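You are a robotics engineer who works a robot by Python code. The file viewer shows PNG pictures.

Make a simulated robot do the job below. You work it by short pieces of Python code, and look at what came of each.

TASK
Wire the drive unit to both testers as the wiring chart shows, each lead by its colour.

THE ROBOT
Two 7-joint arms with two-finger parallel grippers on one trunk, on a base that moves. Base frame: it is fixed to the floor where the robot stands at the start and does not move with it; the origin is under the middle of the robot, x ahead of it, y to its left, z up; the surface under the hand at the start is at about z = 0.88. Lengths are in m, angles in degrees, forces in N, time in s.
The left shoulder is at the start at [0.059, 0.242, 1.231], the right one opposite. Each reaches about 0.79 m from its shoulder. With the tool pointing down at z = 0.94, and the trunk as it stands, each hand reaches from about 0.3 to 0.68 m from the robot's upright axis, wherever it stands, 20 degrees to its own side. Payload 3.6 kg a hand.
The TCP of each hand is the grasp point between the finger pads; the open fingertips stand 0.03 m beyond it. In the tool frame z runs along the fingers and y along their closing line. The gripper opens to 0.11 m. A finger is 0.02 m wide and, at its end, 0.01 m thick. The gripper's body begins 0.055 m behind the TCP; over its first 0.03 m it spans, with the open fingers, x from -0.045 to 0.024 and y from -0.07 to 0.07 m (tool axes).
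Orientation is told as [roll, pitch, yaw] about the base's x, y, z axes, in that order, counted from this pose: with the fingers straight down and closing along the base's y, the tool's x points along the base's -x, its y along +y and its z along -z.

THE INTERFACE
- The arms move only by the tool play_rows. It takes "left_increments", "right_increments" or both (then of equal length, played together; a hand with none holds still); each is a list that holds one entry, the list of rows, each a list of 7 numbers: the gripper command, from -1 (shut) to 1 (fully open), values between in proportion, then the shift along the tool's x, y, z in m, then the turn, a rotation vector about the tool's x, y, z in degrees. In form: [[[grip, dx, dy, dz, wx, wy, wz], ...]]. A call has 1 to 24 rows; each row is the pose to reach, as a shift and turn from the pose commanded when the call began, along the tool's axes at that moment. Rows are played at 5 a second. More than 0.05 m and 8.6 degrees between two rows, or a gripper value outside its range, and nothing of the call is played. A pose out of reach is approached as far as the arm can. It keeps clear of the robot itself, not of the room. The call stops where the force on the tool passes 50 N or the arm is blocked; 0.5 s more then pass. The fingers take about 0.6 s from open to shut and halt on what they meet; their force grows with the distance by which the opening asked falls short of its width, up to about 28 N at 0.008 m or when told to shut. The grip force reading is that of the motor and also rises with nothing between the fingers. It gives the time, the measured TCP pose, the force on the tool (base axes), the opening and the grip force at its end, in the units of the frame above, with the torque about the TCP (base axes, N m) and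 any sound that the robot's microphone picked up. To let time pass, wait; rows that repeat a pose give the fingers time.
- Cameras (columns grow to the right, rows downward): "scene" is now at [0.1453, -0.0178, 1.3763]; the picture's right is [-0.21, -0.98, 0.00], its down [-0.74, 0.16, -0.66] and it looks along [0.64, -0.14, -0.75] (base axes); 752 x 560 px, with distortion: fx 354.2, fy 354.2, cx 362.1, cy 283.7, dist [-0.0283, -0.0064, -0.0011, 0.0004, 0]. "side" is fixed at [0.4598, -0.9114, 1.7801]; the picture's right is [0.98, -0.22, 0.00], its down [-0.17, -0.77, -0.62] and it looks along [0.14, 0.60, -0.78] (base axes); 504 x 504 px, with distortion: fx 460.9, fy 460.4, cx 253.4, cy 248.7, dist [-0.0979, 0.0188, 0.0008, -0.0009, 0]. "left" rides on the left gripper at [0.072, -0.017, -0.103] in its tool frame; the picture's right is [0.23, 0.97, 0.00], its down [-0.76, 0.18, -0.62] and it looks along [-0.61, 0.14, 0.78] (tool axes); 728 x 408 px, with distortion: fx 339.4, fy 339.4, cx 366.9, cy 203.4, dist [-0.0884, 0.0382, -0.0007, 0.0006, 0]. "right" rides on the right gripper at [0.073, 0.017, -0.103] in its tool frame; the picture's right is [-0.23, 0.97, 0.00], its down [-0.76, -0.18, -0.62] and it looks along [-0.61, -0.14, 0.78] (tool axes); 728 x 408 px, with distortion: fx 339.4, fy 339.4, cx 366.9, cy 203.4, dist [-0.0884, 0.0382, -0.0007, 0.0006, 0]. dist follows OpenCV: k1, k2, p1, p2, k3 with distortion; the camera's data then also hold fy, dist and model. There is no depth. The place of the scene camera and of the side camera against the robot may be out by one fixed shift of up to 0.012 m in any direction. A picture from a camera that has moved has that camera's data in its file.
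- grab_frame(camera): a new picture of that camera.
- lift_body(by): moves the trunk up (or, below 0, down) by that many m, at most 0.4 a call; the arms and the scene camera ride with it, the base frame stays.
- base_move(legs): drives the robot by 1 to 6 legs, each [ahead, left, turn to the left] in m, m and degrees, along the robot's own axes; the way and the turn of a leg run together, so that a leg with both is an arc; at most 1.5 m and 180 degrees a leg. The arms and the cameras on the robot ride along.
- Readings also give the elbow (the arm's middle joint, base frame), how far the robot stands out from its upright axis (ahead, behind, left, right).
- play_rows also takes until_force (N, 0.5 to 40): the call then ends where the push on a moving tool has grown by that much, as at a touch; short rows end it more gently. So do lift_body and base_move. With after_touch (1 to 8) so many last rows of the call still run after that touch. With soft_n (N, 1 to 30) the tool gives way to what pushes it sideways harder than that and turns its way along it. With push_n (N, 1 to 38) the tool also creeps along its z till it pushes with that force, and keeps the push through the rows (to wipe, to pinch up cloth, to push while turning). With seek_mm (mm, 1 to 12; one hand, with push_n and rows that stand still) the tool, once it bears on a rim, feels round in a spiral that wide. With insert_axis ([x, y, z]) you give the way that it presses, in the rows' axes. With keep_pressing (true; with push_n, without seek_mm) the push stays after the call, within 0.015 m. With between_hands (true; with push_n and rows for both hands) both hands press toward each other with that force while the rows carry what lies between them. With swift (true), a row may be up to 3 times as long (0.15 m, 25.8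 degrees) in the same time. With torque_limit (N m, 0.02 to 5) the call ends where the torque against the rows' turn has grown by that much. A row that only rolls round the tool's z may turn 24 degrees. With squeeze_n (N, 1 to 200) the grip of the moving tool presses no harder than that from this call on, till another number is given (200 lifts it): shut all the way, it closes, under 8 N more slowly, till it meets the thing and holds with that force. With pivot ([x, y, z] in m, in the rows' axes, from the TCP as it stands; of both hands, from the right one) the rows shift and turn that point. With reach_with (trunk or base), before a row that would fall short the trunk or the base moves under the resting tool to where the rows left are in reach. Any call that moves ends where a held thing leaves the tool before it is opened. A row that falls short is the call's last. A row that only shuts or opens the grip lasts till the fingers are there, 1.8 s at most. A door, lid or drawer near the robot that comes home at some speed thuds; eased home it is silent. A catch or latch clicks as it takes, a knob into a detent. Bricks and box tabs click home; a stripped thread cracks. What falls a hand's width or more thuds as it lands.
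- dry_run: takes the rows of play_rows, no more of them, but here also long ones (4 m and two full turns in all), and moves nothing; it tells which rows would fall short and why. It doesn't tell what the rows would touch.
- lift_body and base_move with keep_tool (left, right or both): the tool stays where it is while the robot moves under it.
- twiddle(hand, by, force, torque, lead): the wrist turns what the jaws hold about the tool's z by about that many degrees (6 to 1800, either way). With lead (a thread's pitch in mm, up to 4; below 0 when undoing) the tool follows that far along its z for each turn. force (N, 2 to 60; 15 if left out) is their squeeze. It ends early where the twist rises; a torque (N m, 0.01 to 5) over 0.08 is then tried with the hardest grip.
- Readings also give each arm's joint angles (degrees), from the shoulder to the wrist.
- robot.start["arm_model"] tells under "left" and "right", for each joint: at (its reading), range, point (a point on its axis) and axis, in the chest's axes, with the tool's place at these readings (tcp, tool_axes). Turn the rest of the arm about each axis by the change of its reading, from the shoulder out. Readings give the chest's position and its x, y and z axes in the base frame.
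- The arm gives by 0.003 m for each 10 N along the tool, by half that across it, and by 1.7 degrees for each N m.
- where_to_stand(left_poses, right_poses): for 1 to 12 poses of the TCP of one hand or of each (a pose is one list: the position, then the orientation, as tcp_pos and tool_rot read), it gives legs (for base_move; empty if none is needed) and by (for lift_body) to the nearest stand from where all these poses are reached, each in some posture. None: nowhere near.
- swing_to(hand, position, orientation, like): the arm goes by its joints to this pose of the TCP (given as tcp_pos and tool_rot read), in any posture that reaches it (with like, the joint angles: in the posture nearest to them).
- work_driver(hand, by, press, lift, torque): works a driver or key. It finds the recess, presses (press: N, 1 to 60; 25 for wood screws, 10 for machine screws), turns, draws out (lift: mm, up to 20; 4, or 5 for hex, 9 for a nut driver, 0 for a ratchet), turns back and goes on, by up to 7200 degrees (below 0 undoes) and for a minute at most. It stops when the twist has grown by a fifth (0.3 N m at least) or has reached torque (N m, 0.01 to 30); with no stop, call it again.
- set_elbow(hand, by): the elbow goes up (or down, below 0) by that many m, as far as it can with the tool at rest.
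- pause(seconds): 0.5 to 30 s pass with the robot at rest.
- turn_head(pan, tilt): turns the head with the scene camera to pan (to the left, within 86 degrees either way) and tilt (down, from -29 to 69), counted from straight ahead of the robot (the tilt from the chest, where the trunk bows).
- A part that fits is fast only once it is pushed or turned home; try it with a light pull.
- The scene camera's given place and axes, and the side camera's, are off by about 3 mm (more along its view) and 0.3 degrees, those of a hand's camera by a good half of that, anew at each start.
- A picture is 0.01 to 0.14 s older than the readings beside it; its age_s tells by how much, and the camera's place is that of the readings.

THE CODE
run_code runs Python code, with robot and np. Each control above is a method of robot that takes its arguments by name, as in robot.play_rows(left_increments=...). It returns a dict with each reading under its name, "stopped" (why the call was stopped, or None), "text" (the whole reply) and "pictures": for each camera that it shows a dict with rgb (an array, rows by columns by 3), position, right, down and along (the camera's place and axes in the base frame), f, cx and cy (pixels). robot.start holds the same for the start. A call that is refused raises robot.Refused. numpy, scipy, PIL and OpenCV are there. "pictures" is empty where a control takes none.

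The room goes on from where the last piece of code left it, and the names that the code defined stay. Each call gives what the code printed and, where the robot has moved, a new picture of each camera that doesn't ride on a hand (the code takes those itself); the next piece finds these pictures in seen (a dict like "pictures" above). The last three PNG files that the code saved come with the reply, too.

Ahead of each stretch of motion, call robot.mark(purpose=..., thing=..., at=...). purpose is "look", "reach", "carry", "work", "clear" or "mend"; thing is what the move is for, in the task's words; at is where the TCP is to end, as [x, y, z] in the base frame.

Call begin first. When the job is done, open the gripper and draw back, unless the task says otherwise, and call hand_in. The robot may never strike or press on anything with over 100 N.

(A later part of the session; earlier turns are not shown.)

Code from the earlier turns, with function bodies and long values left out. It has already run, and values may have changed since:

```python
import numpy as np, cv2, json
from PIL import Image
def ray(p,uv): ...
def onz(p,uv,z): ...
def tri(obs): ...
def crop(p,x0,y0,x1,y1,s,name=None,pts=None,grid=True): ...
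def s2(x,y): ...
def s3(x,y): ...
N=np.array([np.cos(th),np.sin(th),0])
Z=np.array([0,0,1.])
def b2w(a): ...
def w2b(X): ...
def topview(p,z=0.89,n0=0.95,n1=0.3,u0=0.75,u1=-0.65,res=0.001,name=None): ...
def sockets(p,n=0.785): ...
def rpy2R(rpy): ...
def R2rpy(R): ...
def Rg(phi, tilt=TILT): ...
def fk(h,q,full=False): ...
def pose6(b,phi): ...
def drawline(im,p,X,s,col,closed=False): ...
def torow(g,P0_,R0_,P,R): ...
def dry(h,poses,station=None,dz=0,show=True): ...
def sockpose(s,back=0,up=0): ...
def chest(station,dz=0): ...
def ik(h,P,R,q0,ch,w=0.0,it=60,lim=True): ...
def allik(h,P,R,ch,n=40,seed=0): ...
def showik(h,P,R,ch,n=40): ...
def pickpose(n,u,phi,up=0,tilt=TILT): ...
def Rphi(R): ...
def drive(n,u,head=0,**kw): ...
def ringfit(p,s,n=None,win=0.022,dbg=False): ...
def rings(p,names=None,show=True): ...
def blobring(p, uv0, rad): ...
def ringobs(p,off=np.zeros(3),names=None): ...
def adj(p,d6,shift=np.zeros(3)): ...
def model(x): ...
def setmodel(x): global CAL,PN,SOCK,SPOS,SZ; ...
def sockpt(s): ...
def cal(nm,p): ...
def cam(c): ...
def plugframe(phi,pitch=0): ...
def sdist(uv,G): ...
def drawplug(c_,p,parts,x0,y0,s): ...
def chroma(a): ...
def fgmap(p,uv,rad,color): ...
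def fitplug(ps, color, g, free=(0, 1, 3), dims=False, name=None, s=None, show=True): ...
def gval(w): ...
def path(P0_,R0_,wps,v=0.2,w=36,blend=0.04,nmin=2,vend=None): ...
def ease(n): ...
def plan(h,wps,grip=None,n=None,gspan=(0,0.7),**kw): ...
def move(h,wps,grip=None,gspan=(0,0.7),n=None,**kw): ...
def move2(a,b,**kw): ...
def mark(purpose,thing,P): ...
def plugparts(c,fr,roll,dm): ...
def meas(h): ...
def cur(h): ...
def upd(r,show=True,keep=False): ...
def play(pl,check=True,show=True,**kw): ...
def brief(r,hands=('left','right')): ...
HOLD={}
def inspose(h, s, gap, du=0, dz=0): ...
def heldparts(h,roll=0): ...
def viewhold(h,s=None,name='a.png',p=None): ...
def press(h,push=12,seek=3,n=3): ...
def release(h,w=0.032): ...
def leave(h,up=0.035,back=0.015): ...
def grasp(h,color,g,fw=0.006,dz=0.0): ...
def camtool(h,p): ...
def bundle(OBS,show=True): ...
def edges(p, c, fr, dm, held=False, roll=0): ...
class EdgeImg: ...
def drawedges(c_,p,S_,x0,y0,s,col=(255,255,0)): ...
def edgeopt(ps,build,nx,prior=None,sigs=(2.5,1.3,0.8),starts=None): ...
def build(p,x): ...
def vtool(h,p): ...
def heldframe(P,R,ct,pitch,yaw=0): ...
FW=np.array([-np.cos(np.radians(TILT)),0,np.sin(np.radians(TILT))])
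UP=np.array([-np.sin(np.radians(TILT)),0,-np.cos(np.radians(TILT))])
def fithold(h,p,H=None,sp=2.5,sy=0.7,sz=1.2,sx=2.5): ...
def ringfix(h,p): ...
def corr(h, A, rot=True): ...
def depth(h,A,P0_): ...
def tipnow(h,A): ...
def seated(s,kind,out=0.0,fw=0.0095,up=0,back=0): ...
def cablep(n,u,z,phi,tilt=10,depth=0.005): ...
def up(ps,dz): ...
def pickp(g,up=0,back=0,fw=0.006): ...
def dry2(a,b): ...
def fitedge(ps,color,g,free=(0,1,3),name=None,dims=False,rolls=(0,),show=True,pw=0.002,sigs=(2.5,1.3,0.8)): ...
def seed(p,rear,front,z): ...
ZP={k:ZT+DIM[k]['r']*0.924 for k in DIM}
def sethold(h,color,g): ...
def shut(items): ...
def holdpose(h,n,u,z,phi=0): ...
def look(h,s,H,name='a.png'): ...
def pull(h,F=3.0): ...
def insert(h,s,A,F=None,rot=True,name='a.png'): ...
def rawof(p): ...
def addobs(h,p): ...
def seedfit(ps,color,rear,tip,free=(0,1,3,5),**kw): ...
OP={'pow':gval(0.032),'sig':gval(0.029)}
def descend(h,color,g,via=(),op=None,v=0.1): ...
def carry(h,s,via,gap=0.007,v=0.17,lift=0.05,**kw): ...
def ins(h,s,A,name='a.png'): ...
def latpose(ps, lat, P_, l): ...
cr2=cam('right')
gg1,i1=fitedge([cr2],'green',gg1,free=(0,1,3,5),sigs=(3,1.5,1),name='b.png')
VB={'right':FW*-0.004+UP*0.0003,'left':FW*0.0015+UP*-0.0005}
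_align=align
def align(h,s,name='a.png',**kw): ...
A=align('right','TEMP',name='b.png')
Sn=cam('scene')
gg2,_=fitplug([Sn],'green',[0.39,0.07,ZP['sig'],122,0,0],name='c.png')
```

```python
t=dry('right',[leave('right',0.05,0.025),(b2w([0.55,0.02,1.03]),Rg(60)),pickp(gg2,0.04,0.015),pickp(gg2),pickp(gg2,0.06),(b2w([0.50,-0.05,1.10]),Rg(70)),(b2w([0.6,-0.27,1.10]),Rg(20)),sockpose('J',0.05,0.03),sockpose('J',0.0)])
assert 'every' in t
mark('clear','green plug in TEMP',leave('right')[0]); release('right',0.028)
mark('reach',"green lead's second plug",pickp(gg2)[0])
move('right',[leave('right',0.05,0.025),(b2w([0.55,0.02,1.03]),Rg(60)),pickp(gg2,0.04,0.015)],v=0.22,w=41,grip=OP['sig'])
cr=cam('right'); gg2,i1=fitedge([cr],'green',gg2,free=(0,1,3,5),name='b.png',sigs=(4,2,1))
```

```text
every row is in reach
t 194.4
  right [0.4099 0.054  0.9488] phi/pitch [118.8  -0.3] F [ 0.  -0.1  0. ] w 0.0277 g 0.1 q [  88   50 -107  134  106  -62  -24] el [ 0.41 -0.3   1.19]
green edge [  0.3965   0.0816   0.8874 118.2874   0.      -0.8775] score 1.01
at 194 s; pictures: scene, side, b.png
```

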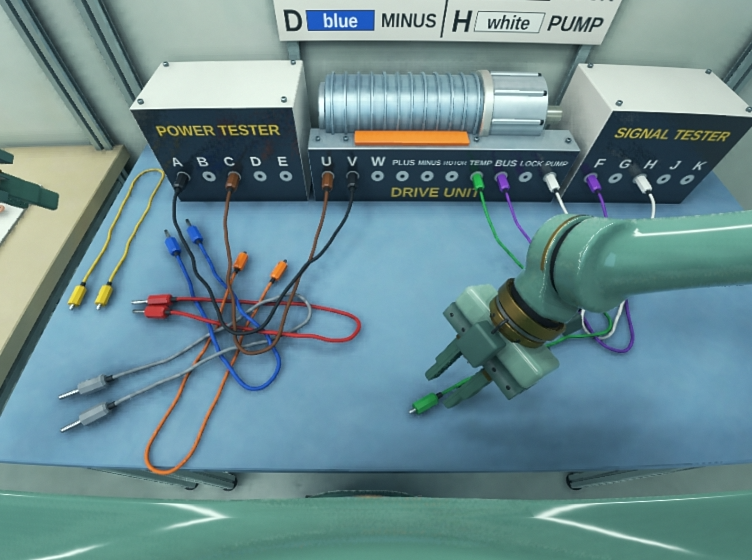

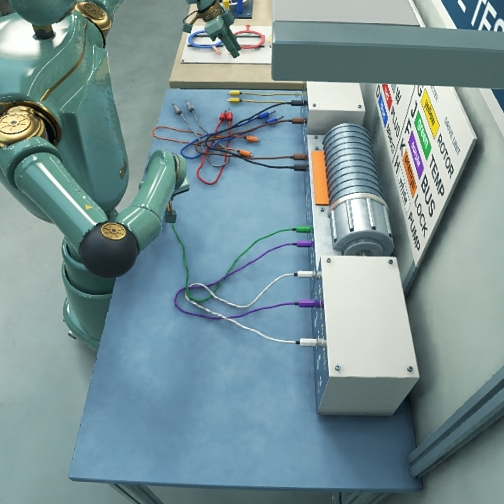

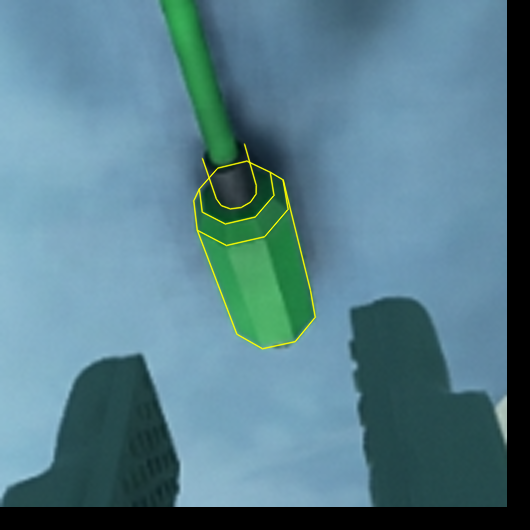

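```python
descend('right','green',gg2); shut([('right','green',gg2)])
carry('right','J',[(0.44,-0.02,1.05,90),(0.52,-0.22,1.12,40),(0.65,-0.36,1.04,5)],gap=0.009,w=40,v=0.2)
A=align('right','J')
```

```text
t 197.5
  right [0.4038 0.0704 0.9123] phi/pitch [118.4   0. ] F [-0.4 -0.9  0.8] w 0.014 g 27.5 q [  82   46 -108  131   97  -59  -21] el [ 0.42 -0.29  1.16]
right hold fwd/up 0.0133 -0.0249
t 202.4
  right [ 0.7278 -0.3833  0.9668] phi/pitch [0.  0.1] F [ 0.1  1.5 -0.1] w 0.0139 g 28.2 q [  92   64 -103   64  109  -51   13] el [ 0.36 -0.35  1.21]
rings ['G'] shift [-0.1  0.8  0.4] res 0.02
held: fwd 0.0097 up -0.0237 lat -0.0001 pitch 1.6 yaw -0.3 score 0.80
socket - tip [gap,u,z] mm [ 8.9  1.2 -1.5] plug yaw/pitch [-0.3  1.8]
at 202 s; pictures: scene, side, a.png
```

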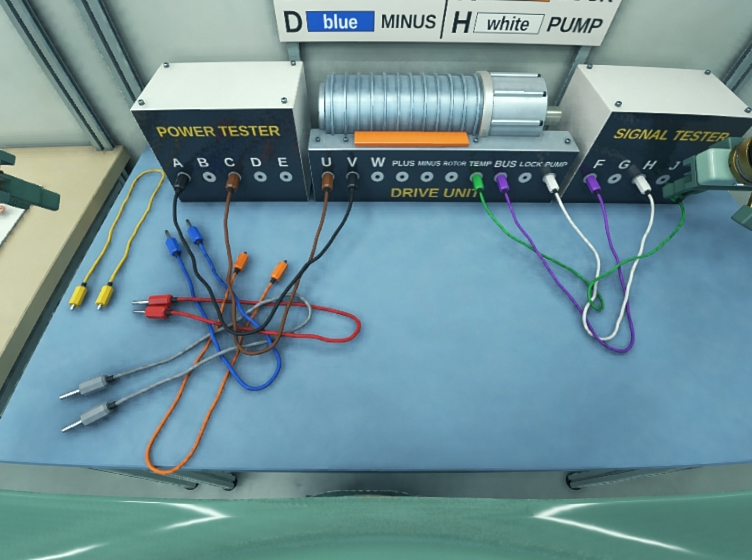

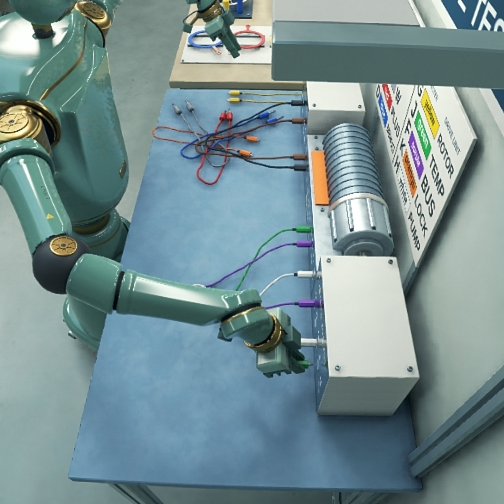

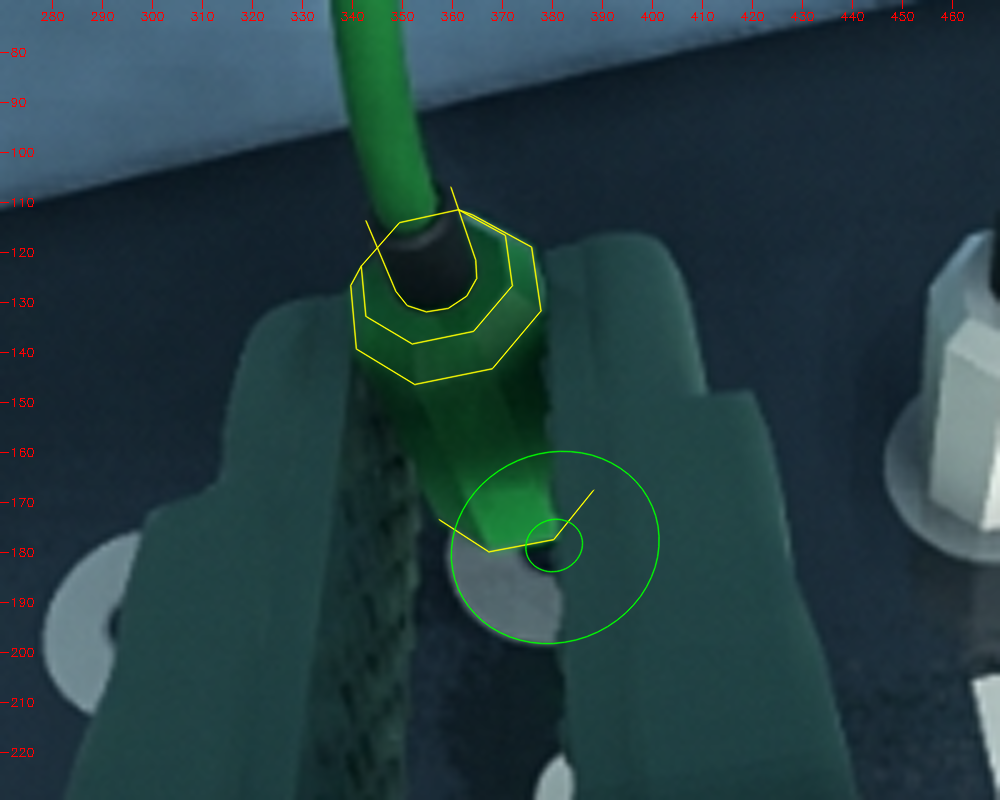

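```python
A['e'][1]-=0.0004
ok=ins('right','J',A)
Sn=cam('scene'); Dn=cam('side')
topview(Sn,z=0.887,n0=0.76,n1=0.3,u0=0.66,u1=0.12,res=0.0004,name='b.png');
```

```text
t 205.6
  right [ 0.7484 -0.3827  0.9669] phi/pitch [ 0.7 -2.7] F [-9.9  1.9  1.1] w 0.0139 g 28.0 q [  90   57 -100   52  116  -57    8] el [ 0.39 -0.33  1.2 ]
  > heard: snap
  > stopped in row 13 (right hand): the force on the tool changed by as much as was asked; the commanded pose now lies on the row's line, as far along as the tool got
depth 10.5 mm
pull: moved -0.1 mm F [ 3.5 -1.8 -1.5] []
rings ['G'] shift [-0.3  0.7  0.1] res 0.02
OK
at 206 s; pictures: scene, side, a.png, b.png
```

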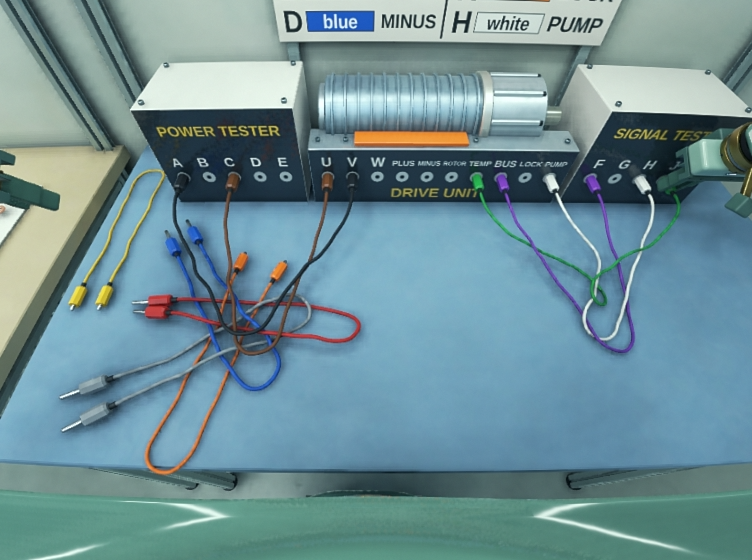

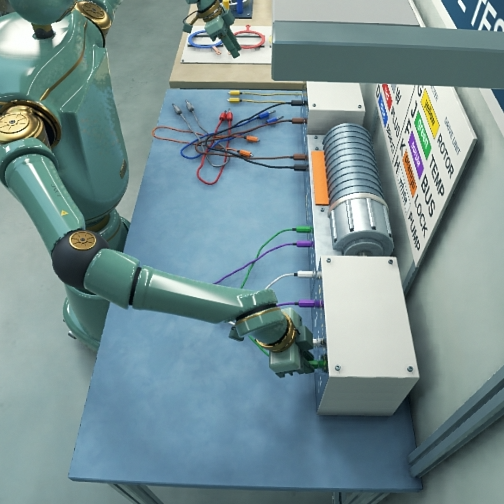

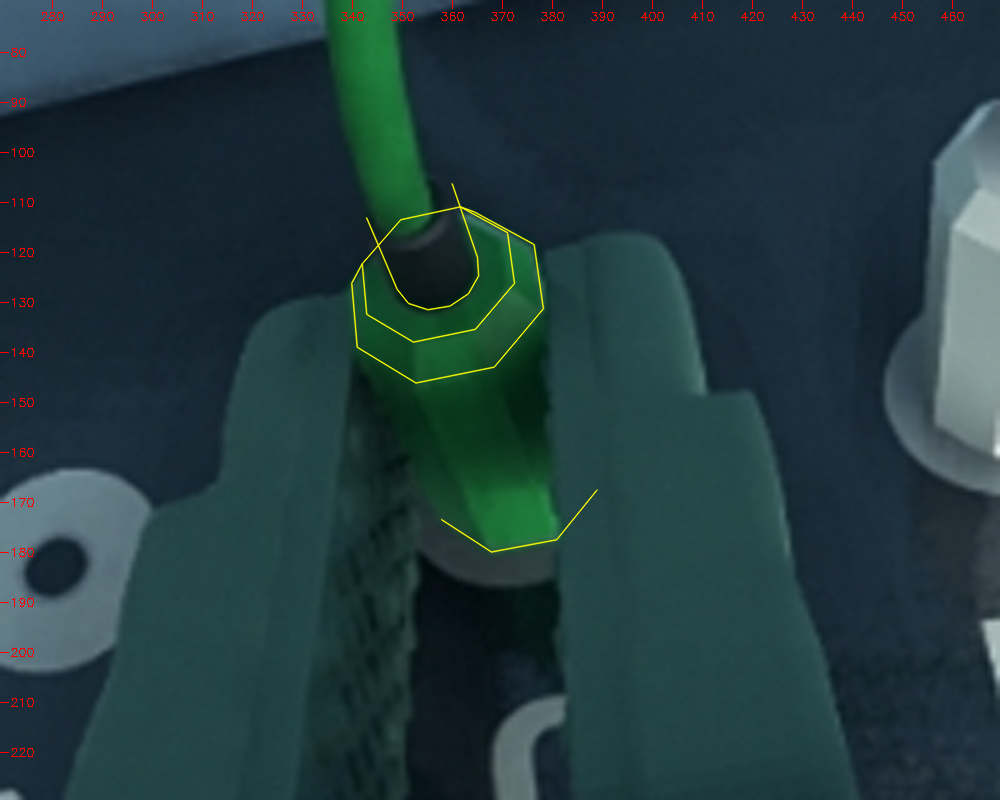

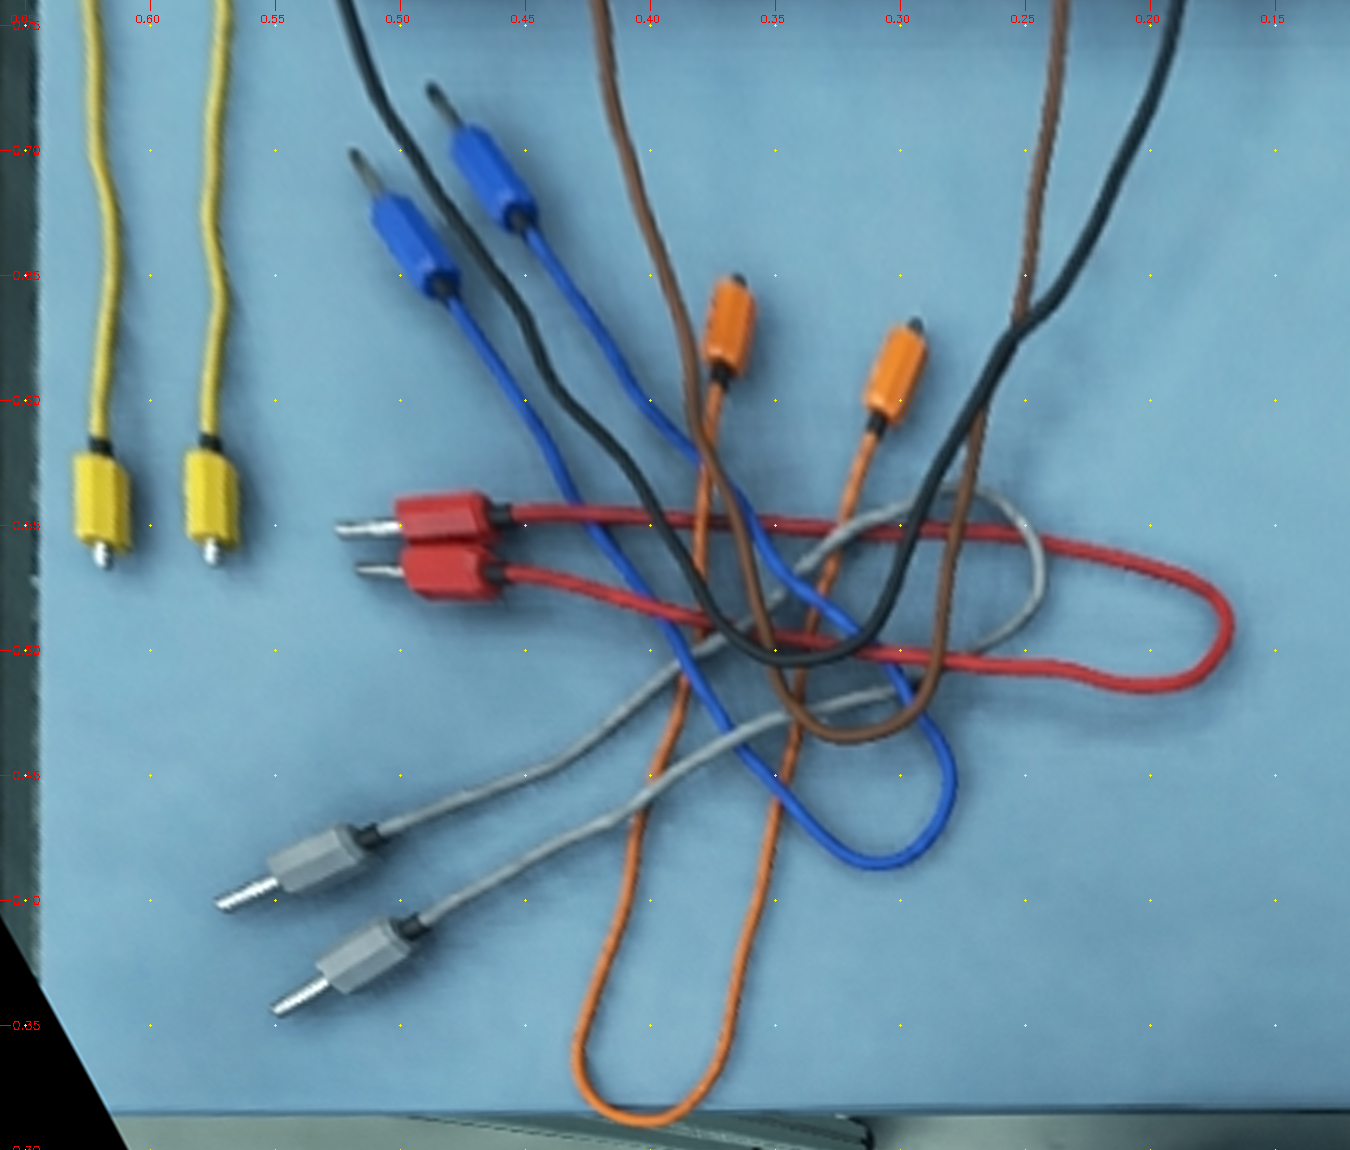

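```python
go2,_=fitplug([Sn],'orange',[0.608,0.302,ZP['sig'],-19,0,0]); go1,_=fitplug([Sn],'orange',[0.627,0.368,ZP['sig'],-8,0,0])
t=dry('right',[leave('right',0.05,0.025),(b2w([0.62,0.0,1.08]),Rg(-5)),pickp(go2,0.05,0.02),pickp(go2),pickp(go2,0.05),(b2w([0.62,0.21,1.0]),Rg(25))])
assert 'every' in t
mark('clear','green plug in J',leave('right')[0]); release('right',0.028)
mark('reach',"orange lead's plug",pickp(go2)[0])
move('right',[leave('right',0.05,0.025),(b2w([0.62,0.0,1.08]),Rg(-5)),pickp(go2,0.12,0.03),pickp(go2,0.05,0.02)],v=0.23,w=41,grip=gval(0.027))
cr=cam('right'); go2,i1=fitedge([cr],'orange',go2,free=(0,1,3,5),sigs=(3,1.5,1)); go1,i2=fitedge([cr],'orange',go1,free=(0,1,3,5),sigs=(3,1.5,1))
Image.fromarray(np.hstack([i1,i2])).save('b.png'); crop(cr,0,0,728,408,2,'a.png');
```

```text
orange [  0.6086   0.302    0.8874 -21.3461   0.       0.    ] 
orange [  0.6266   0.3688   0.8874 -12.4008   0.       0.    ] 
every row is in reach
t 212.0
  right [0.5803 0.3144 0.9582] phi/pitch [-21.8   0.7] F [ 0.3  0.5 -0.1] w 0.0273 g 0.0 q [  89  -24 -104   66   95 -109  151] el [0.47 0.07 1.19]
orange edge [  0.6093   0.2995   0.8874 -20.0576   0.      -1.2137] score 1.14 
orange edge [ 0.6262  0.3668  0.8874 -8.8672  0.     -6.6307] score 0.85
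at 212 s; pictures: scene, side, b.png, a.png
```

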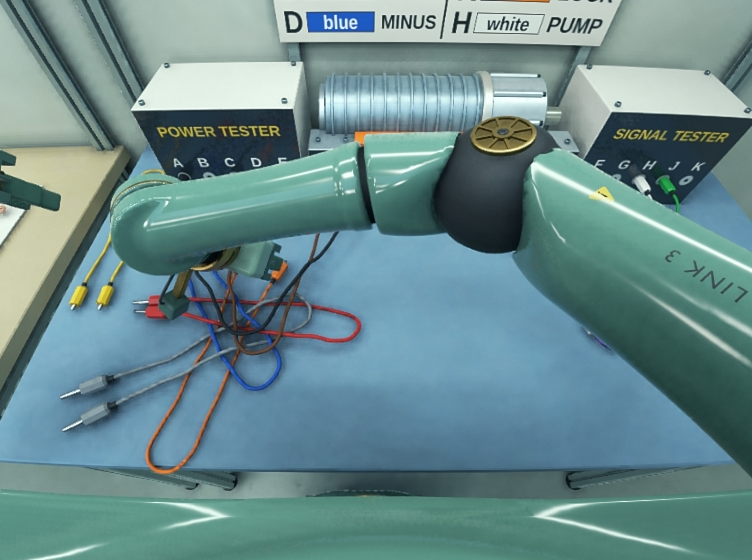

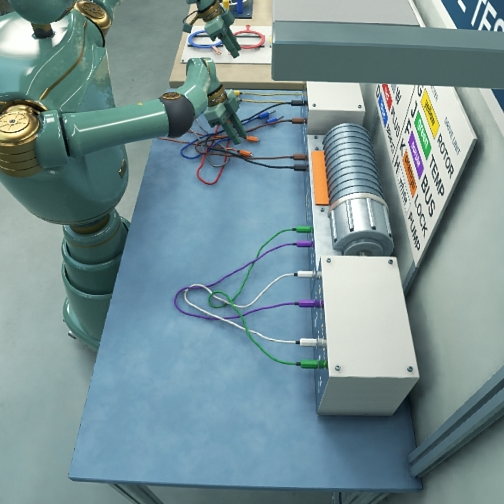

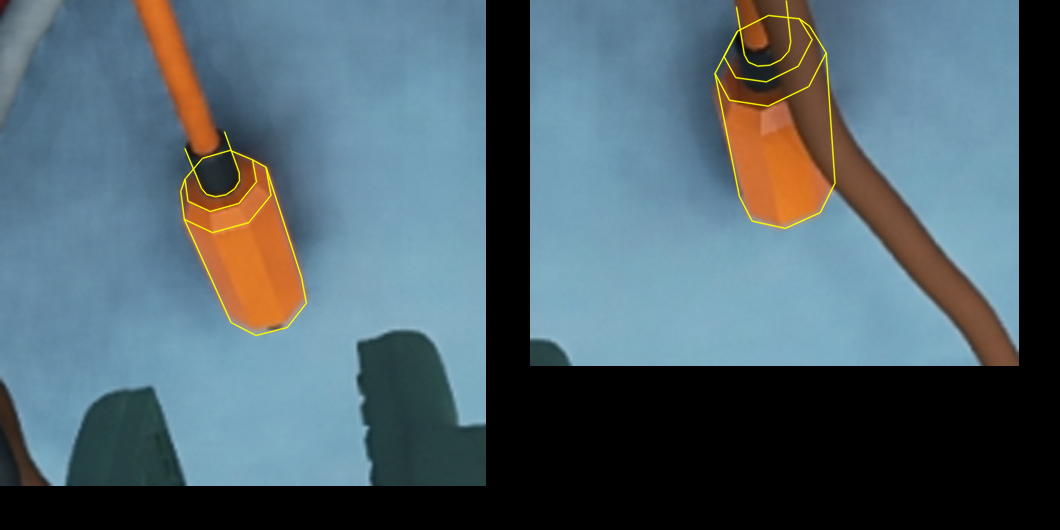

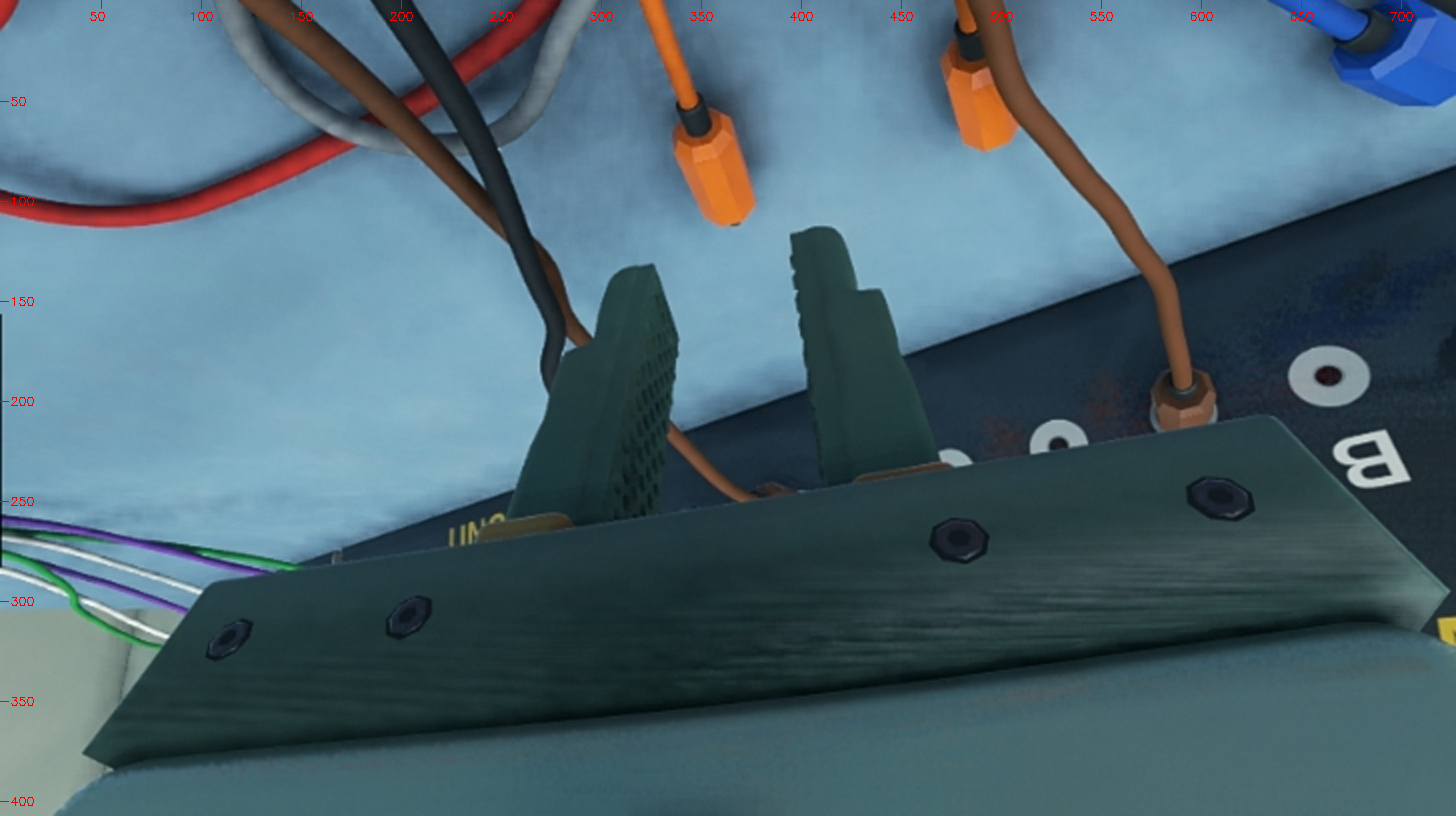

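```python
def cable3d(ps,poly,z0,ph,pix):
    poly=np.array(poly,float); t=np.linspace(0,len(poly)-1,300); Q=b2w(np.c_[np.interp(t,np.arange(len(poly)),poly[:,0]),np.interp(t,np.arange(len(poly)),poly[:,1]),np.full(300,z0)])
    d1=Q-ps['position']; d1/=np.linalg.norm(d1,axis=1)[:,None]; out=[]
    for uv in pix:
        d2=ray(ph,uv); nrm=np.cross(d1,d2); w0=ph['position']-ps['position']; dist=np.abs(nrm@w0)/np.linalg.norm(nrm,axis=1); i=np.argmin(dist)
        ab=np.linalg.lstsq(np.c_[d1[i],-d2],w0,rcond=None)[0]; out.append(np.r_[w2b(ps['position']+d1[i]*ab[0]),dist[i]])
    return np.array(out)
print(cable3d(Sn,[(0.76,0.42),(0.71,0.412),(0.67,0.40),(0.635,0.387),(0.60,0.382),(0.575,0.375),(0.54,0.36),(0.50,0.35)],0.887,cr,[(492,2),(503,40),(530,75),(560,110),(581,140),(588,175)]))
print(cable3d(Sn,[(0.76,0.235),(0.68,0.245),(0.63,0.252),(0.59,0.268),(0.55,0.276),(0.50,0.284)],0.887,cr,[(170,30),(215,73),(250,108),(275,135)]))
print(cable3d(Sn,[(0.68,0.218),(0.64,0.24),(0.62,0.258),(0.59,0.273),(0.55,0.295),(0.52,0.303)],0.887,cr,[(215,28),(242,70),(258,115),(276,160)]))
```

```text
[[0.5849 0.3723 0.9075 0.0002]
 [0.5963 0.3712 0.9152 0.0002]
 [0.6227 0.3769 0.9168 0.0001]
 [0.6497 0.3848 0.9235 0.    ]
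 [0.6818 0.3918 0.9283 0.    ]
 [0.7037 0.3905 0.9411 0.0007]]
[[0.5248 0.2744 0.9038 0.0003]
 [0.546  0.27   0.9058 0.0001]
 [0.5682 0.2648 0.9081 0.    ]
 [0.5909 0.257  0.9085 0.    ]]
[[0.5321 0.2904 0.9083 0.0002]
 [0.55   0.2818 0.9087 0.0003]
 [0.5701 0.2682 0.9128 0.0001]
 [0.5969 0.2511 0.9187 0.0001]]
at 212 s; pictures: none, as the robot has not moved
```

```python
descend('right','orange',go2,op=gval(0.026)); shut([('right','orange',go2)])
Pr,Rr=cur('right'); go1=np.array([0.627,0.367,ZP['sig'],-9,0,0])
def lat(ps,g,x): return ps[0]+plugframe(g[3])[1]*x,ps[1]
a=dict(wps=[(b2w([0.55,0.47,1.06]),Rg(-8)),lat(pickp(go1,0.075,0.03),go1,0.0)],grip=gval(0.026),v=0.12)
b=dict(wps=[(Pr+Z*0.06,Rr),holdpose('right',0.62,0.20,0.99,25)],v=0.12,w=36)
dry2(a,b)
```

```text
t 215.3
  right [0.5996 0.3047 0.9104] phi/pitch [-20.1   0.3] F [0.2 0.4 1.4] w 0.0138 g 26.9 q [  83  -23 -106   60   87 -102  143] el [0.46 0.06 1.16]
right hold fwd/up 0.0108 -0.0231
11 every row is in reach
at 215 s; pictures: scene, side
```

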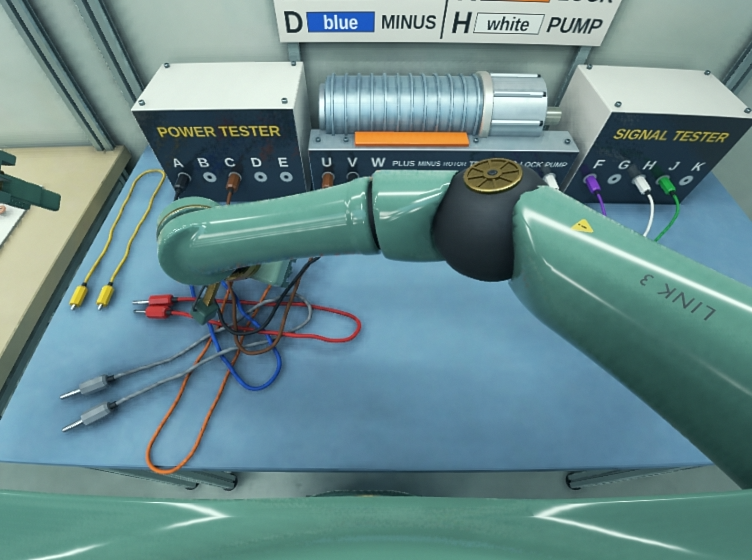

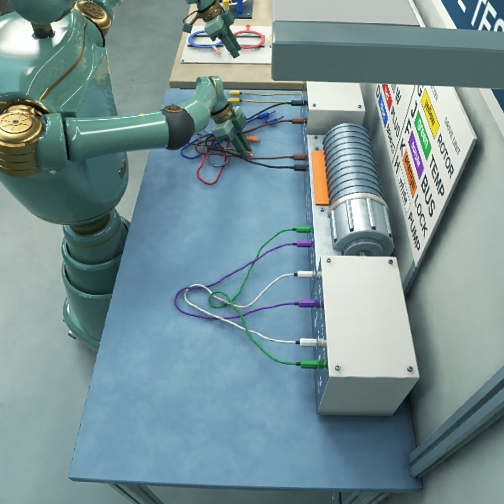

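```python
mark('reach',"orange lead's second plug",pickp(go1)[0])
move2(a,b)
cl=cam('left'); crop(cl,0,0,728,408,2,'a.png'); Dn=cam('side'); crop(Dn,140,80,320,200,7,'b.png');
```

```text
t 218.0
  left [0.5868 0.3741 0.9843] phi/pitch [-8.7  0.4] F [ 0.2  0.1 -0.3] w 0.0258 g 0.0 q [  57   55  -61  129   75 -100   89] el [0.35 0.64 1.11]
  right [0.6102 0.196  1.012 ] phi/pitch [24.9  0.4] F [ 0.2  0.5 -0.5] w 0.0138 g 28.1 q [ 91  14 -94 106  81 -90  98] el [ 0.5  -0.13  1.2 ]
at 218 s; pictures: scene, side, a.png, b.png
```

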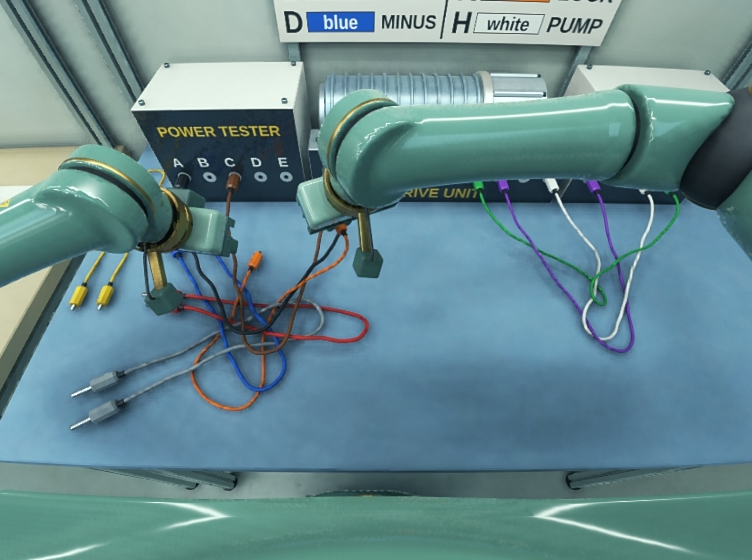

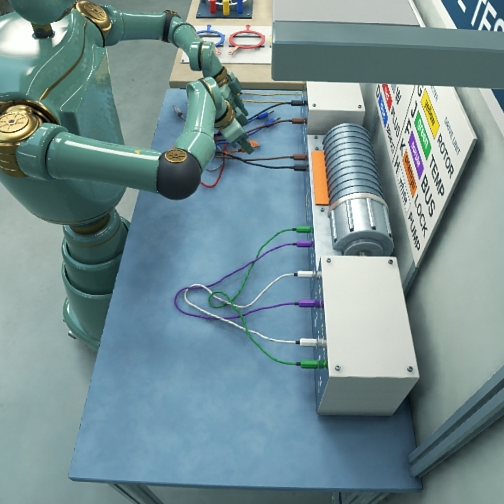

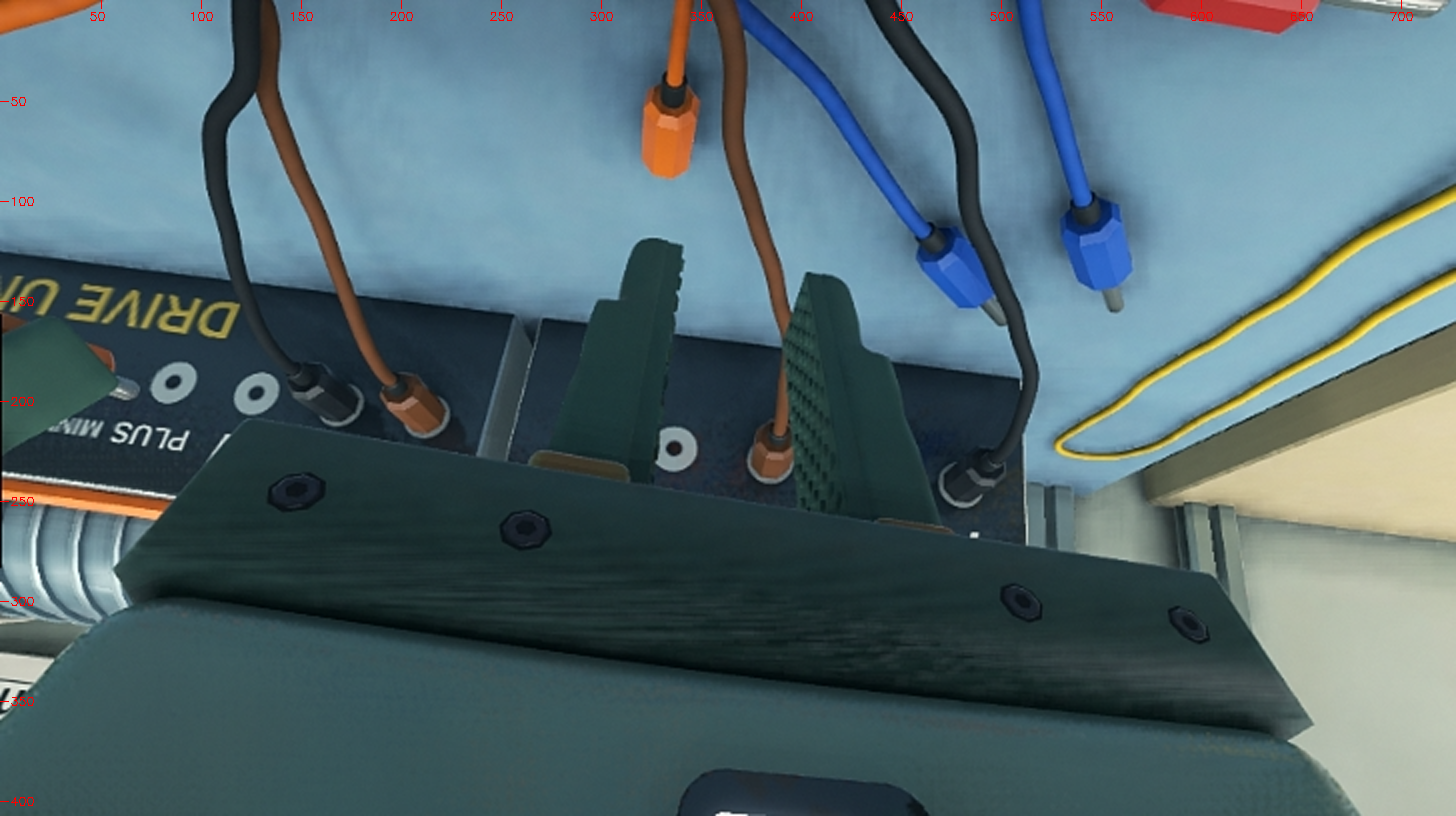

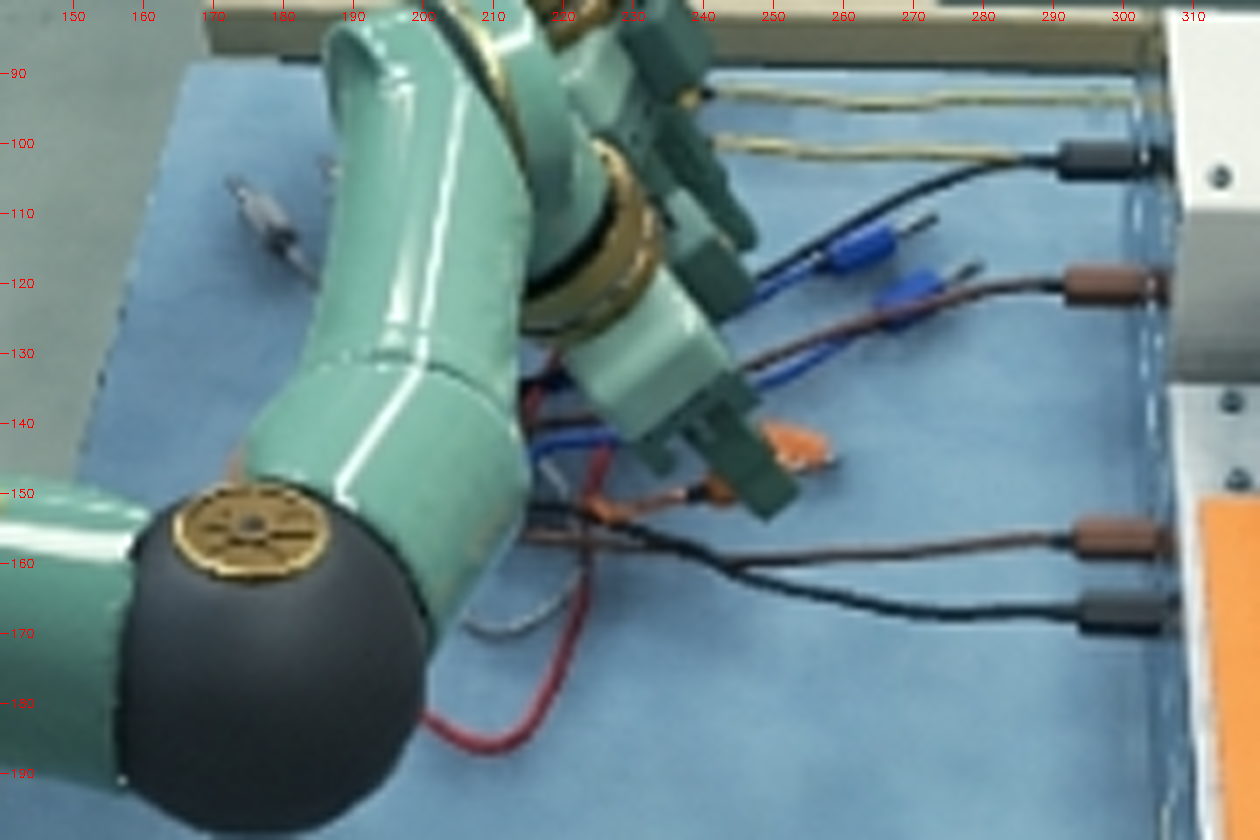

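```python
Sn=cam('scene')
g_,_=fitplug([Sn],'orange',[0.63,0.345,ZP['sig'],-25,0,0])
go1,i1=fitedge([cl,Sn],'orange',g_,free=(0,1,3,4,5),sigs=(3,1.5,1),name='b.png')
dry('left',[pickp(go1,0.04,0.01),pickp(go1),pickp(go1,0.08)])
```

```text
orange [  0.6297   0.3454   0.8874 -12.4849   0.       0.    ] 
orange edge [  0.6296   0.345    0.8874  -7.6216 -11.6372   1.9595] score 1.21 
every row is in reach
at 218 s; pictures: scene, side, b.png
```

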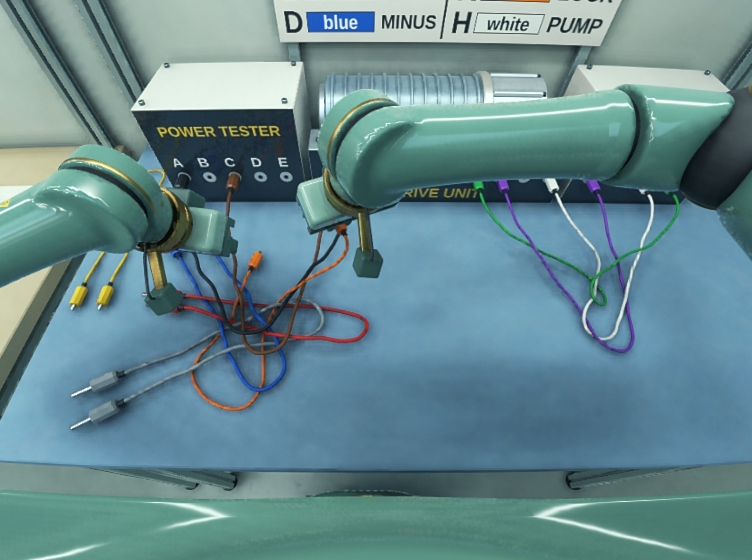

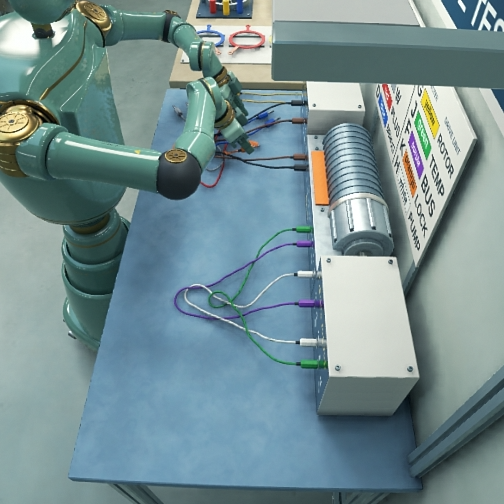

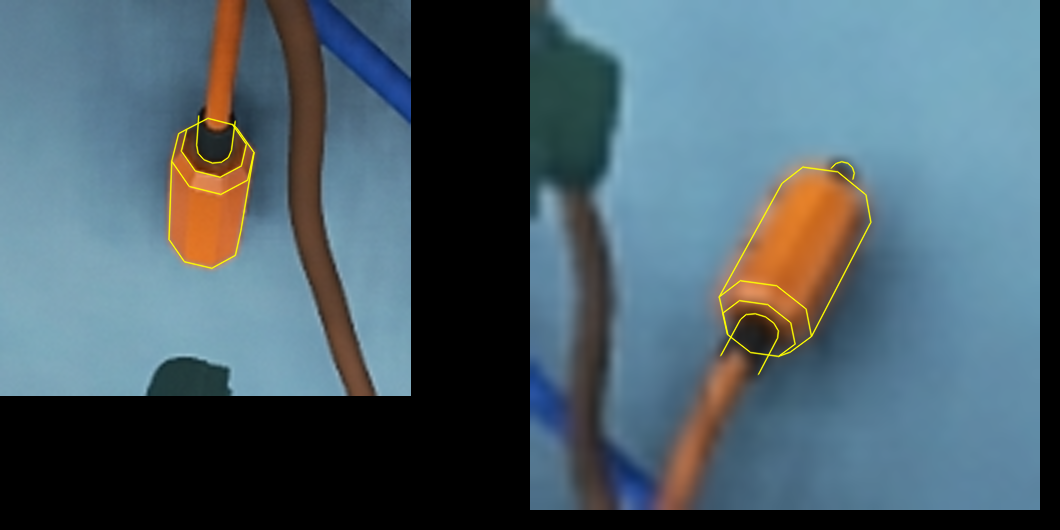

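```python
go1[2]=0.8903; go1,i1=fitedge([cl,Sn],'orange',go1,free=(0,1,3,4,5),sigs=(1.5,1),name='b.png')
poly=[w2b(onz(Sn,uv,0.887))[:2] for uv in[(227,222),(226,240),(231,256),(234,275),(238,295),(243,312)]]
B3=cable3d(Sn,poly,0.887,cl,[(364,10),(367,40),(367,70),(376,105),(388,140)]); print(B3)
d,l,w=plugframe(go1[3]); print([(round((b2w(x[:3])-b2w(go1[:3]))@d,3),round((b2w(x[:3])-b2w(go1[:3]))@l,3)) for x in B3])
move('left',[lat(pickp(go1,0.05,0.008),go1,-0.012),lat(pickp(go1,0.02,0.002),go1,-0.011),lat(pickp(go1,0.017),go1,-0.001),pickp(go1,0.005)],v=0.07,blend=0.005,grip=gval(0.026),show=False)
r=move('left',[pickp(go1)],n=2,until_force=4)
cl=cam('left'); crop(cl,250,40,520,240,4,'a.png');
```

```text
orange edge [  0.6266   0.3455   0.8903  -7.7967 -11.9136   1.9126] score 1.19 
[[0.5777 0.3632 0.9016 0.0002]
 [0.5885 0.3658 0.9084 0.0002]
 [0.5987 0.3674 0.9175 0.0001]
 [0.6186 0.3738 0.9226 0.0001]
 [0.6416 0.3832 0.9289 0.    ]]
[(np.float64(-0.051), np.float64(0.011)), (np.float64(-0.04), np.float64(0.015)), (np.float64(-0.031), np.float64(0.018)), (np.float64(-0.012), np.float64(0.027)), (np.float64(0.01), np.float64(0.039))]
t 220.9
  left [0.6214 0.3482 0.915 ] phi/pitch [ -7.9 -11.8] F [ 0.4 -0.1 -0.1] w 0.0258 g 0.1 q [  58   42  -66  110   80 -102   83] el [0.39 0.59 1.09]
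at 221 s; pictures: scene, side, b.png, a.png
```

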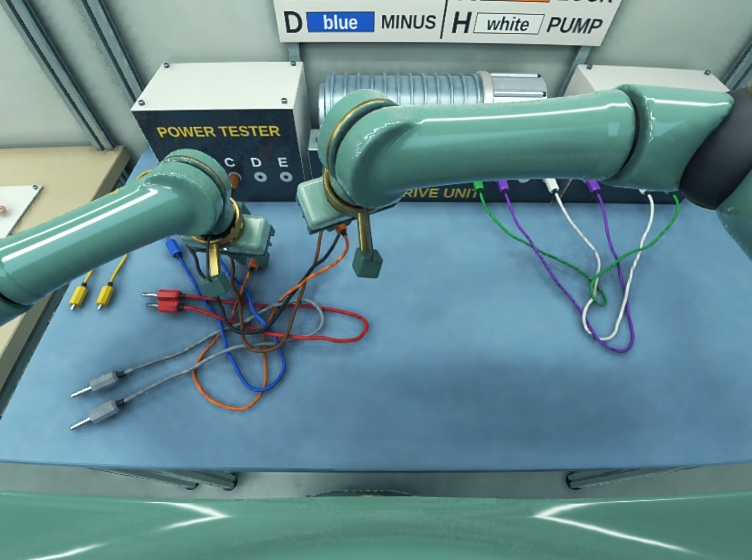

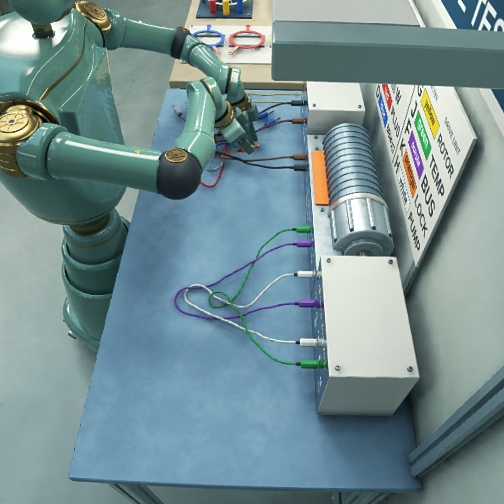

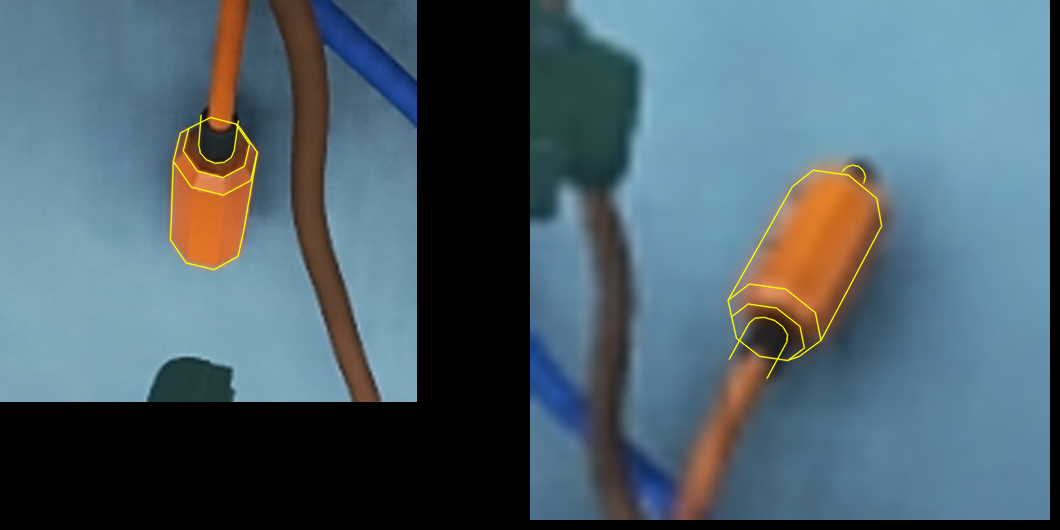

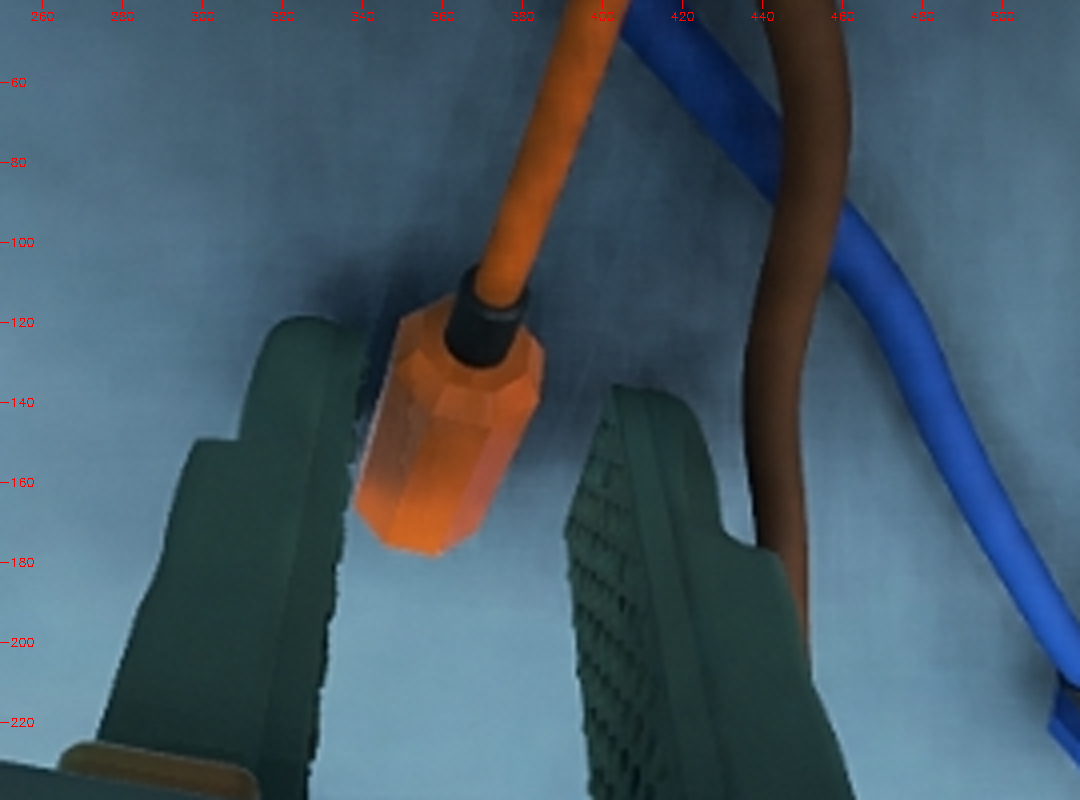

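```python
shut([('left','orange',go1)])
Pl,Rl=cur('left')
a=dict(wps=[(Pl+Z*0.05+N*0.01,Rl),holdpose('left',0.67,0.37,1.07,0)],v=0.08)
b=dict(wps=[holdpose('right',0.66,0.185,1.08,15)],v=0.08)
dry2(a,b)
mark('work','orange lead, drawn out of the tangle',a['wps'][-1][0])
move2(a,b)
Sn=cam('scene'); crop(Sn,60,150,420,450,4,'a.png'); Dn=cam('side'); crop(Dn,140,80,320,200,7,'b.png');
```

```text
t 222.0
  left [0.6216 0.3485 0.9155] phi/pitch [ -7.9 -11.8] F [0.9 0.2 1.3] w 0.0141 g 27.2 q [  58   42  -66  110   80 -101   83] el [0.39 0.59 1.08]
left hold fwd/up 0.0104 -0.0236
13 every row is in reach
t 225.2
  left [0.6595 0.3684 1.0932] phi/pitch [0.5 0.5] F [-1.  -0.4  0. ] w 0.0141 g 27.6 q [  78   46  -62  115   95 -116   99] el [0.42 0.61 1.17]
  right [0.6491 0.182  1.1028] phi/pitch [15.5  0.1] F [ 0.5  0.  -1.3] w 0.0138 g 28.2 q [102  14 -89  98  96 -97 101] el [ 0.5  -0.13  1.26]
at 225 s; pictures: scene, side, a.png, b.png
```

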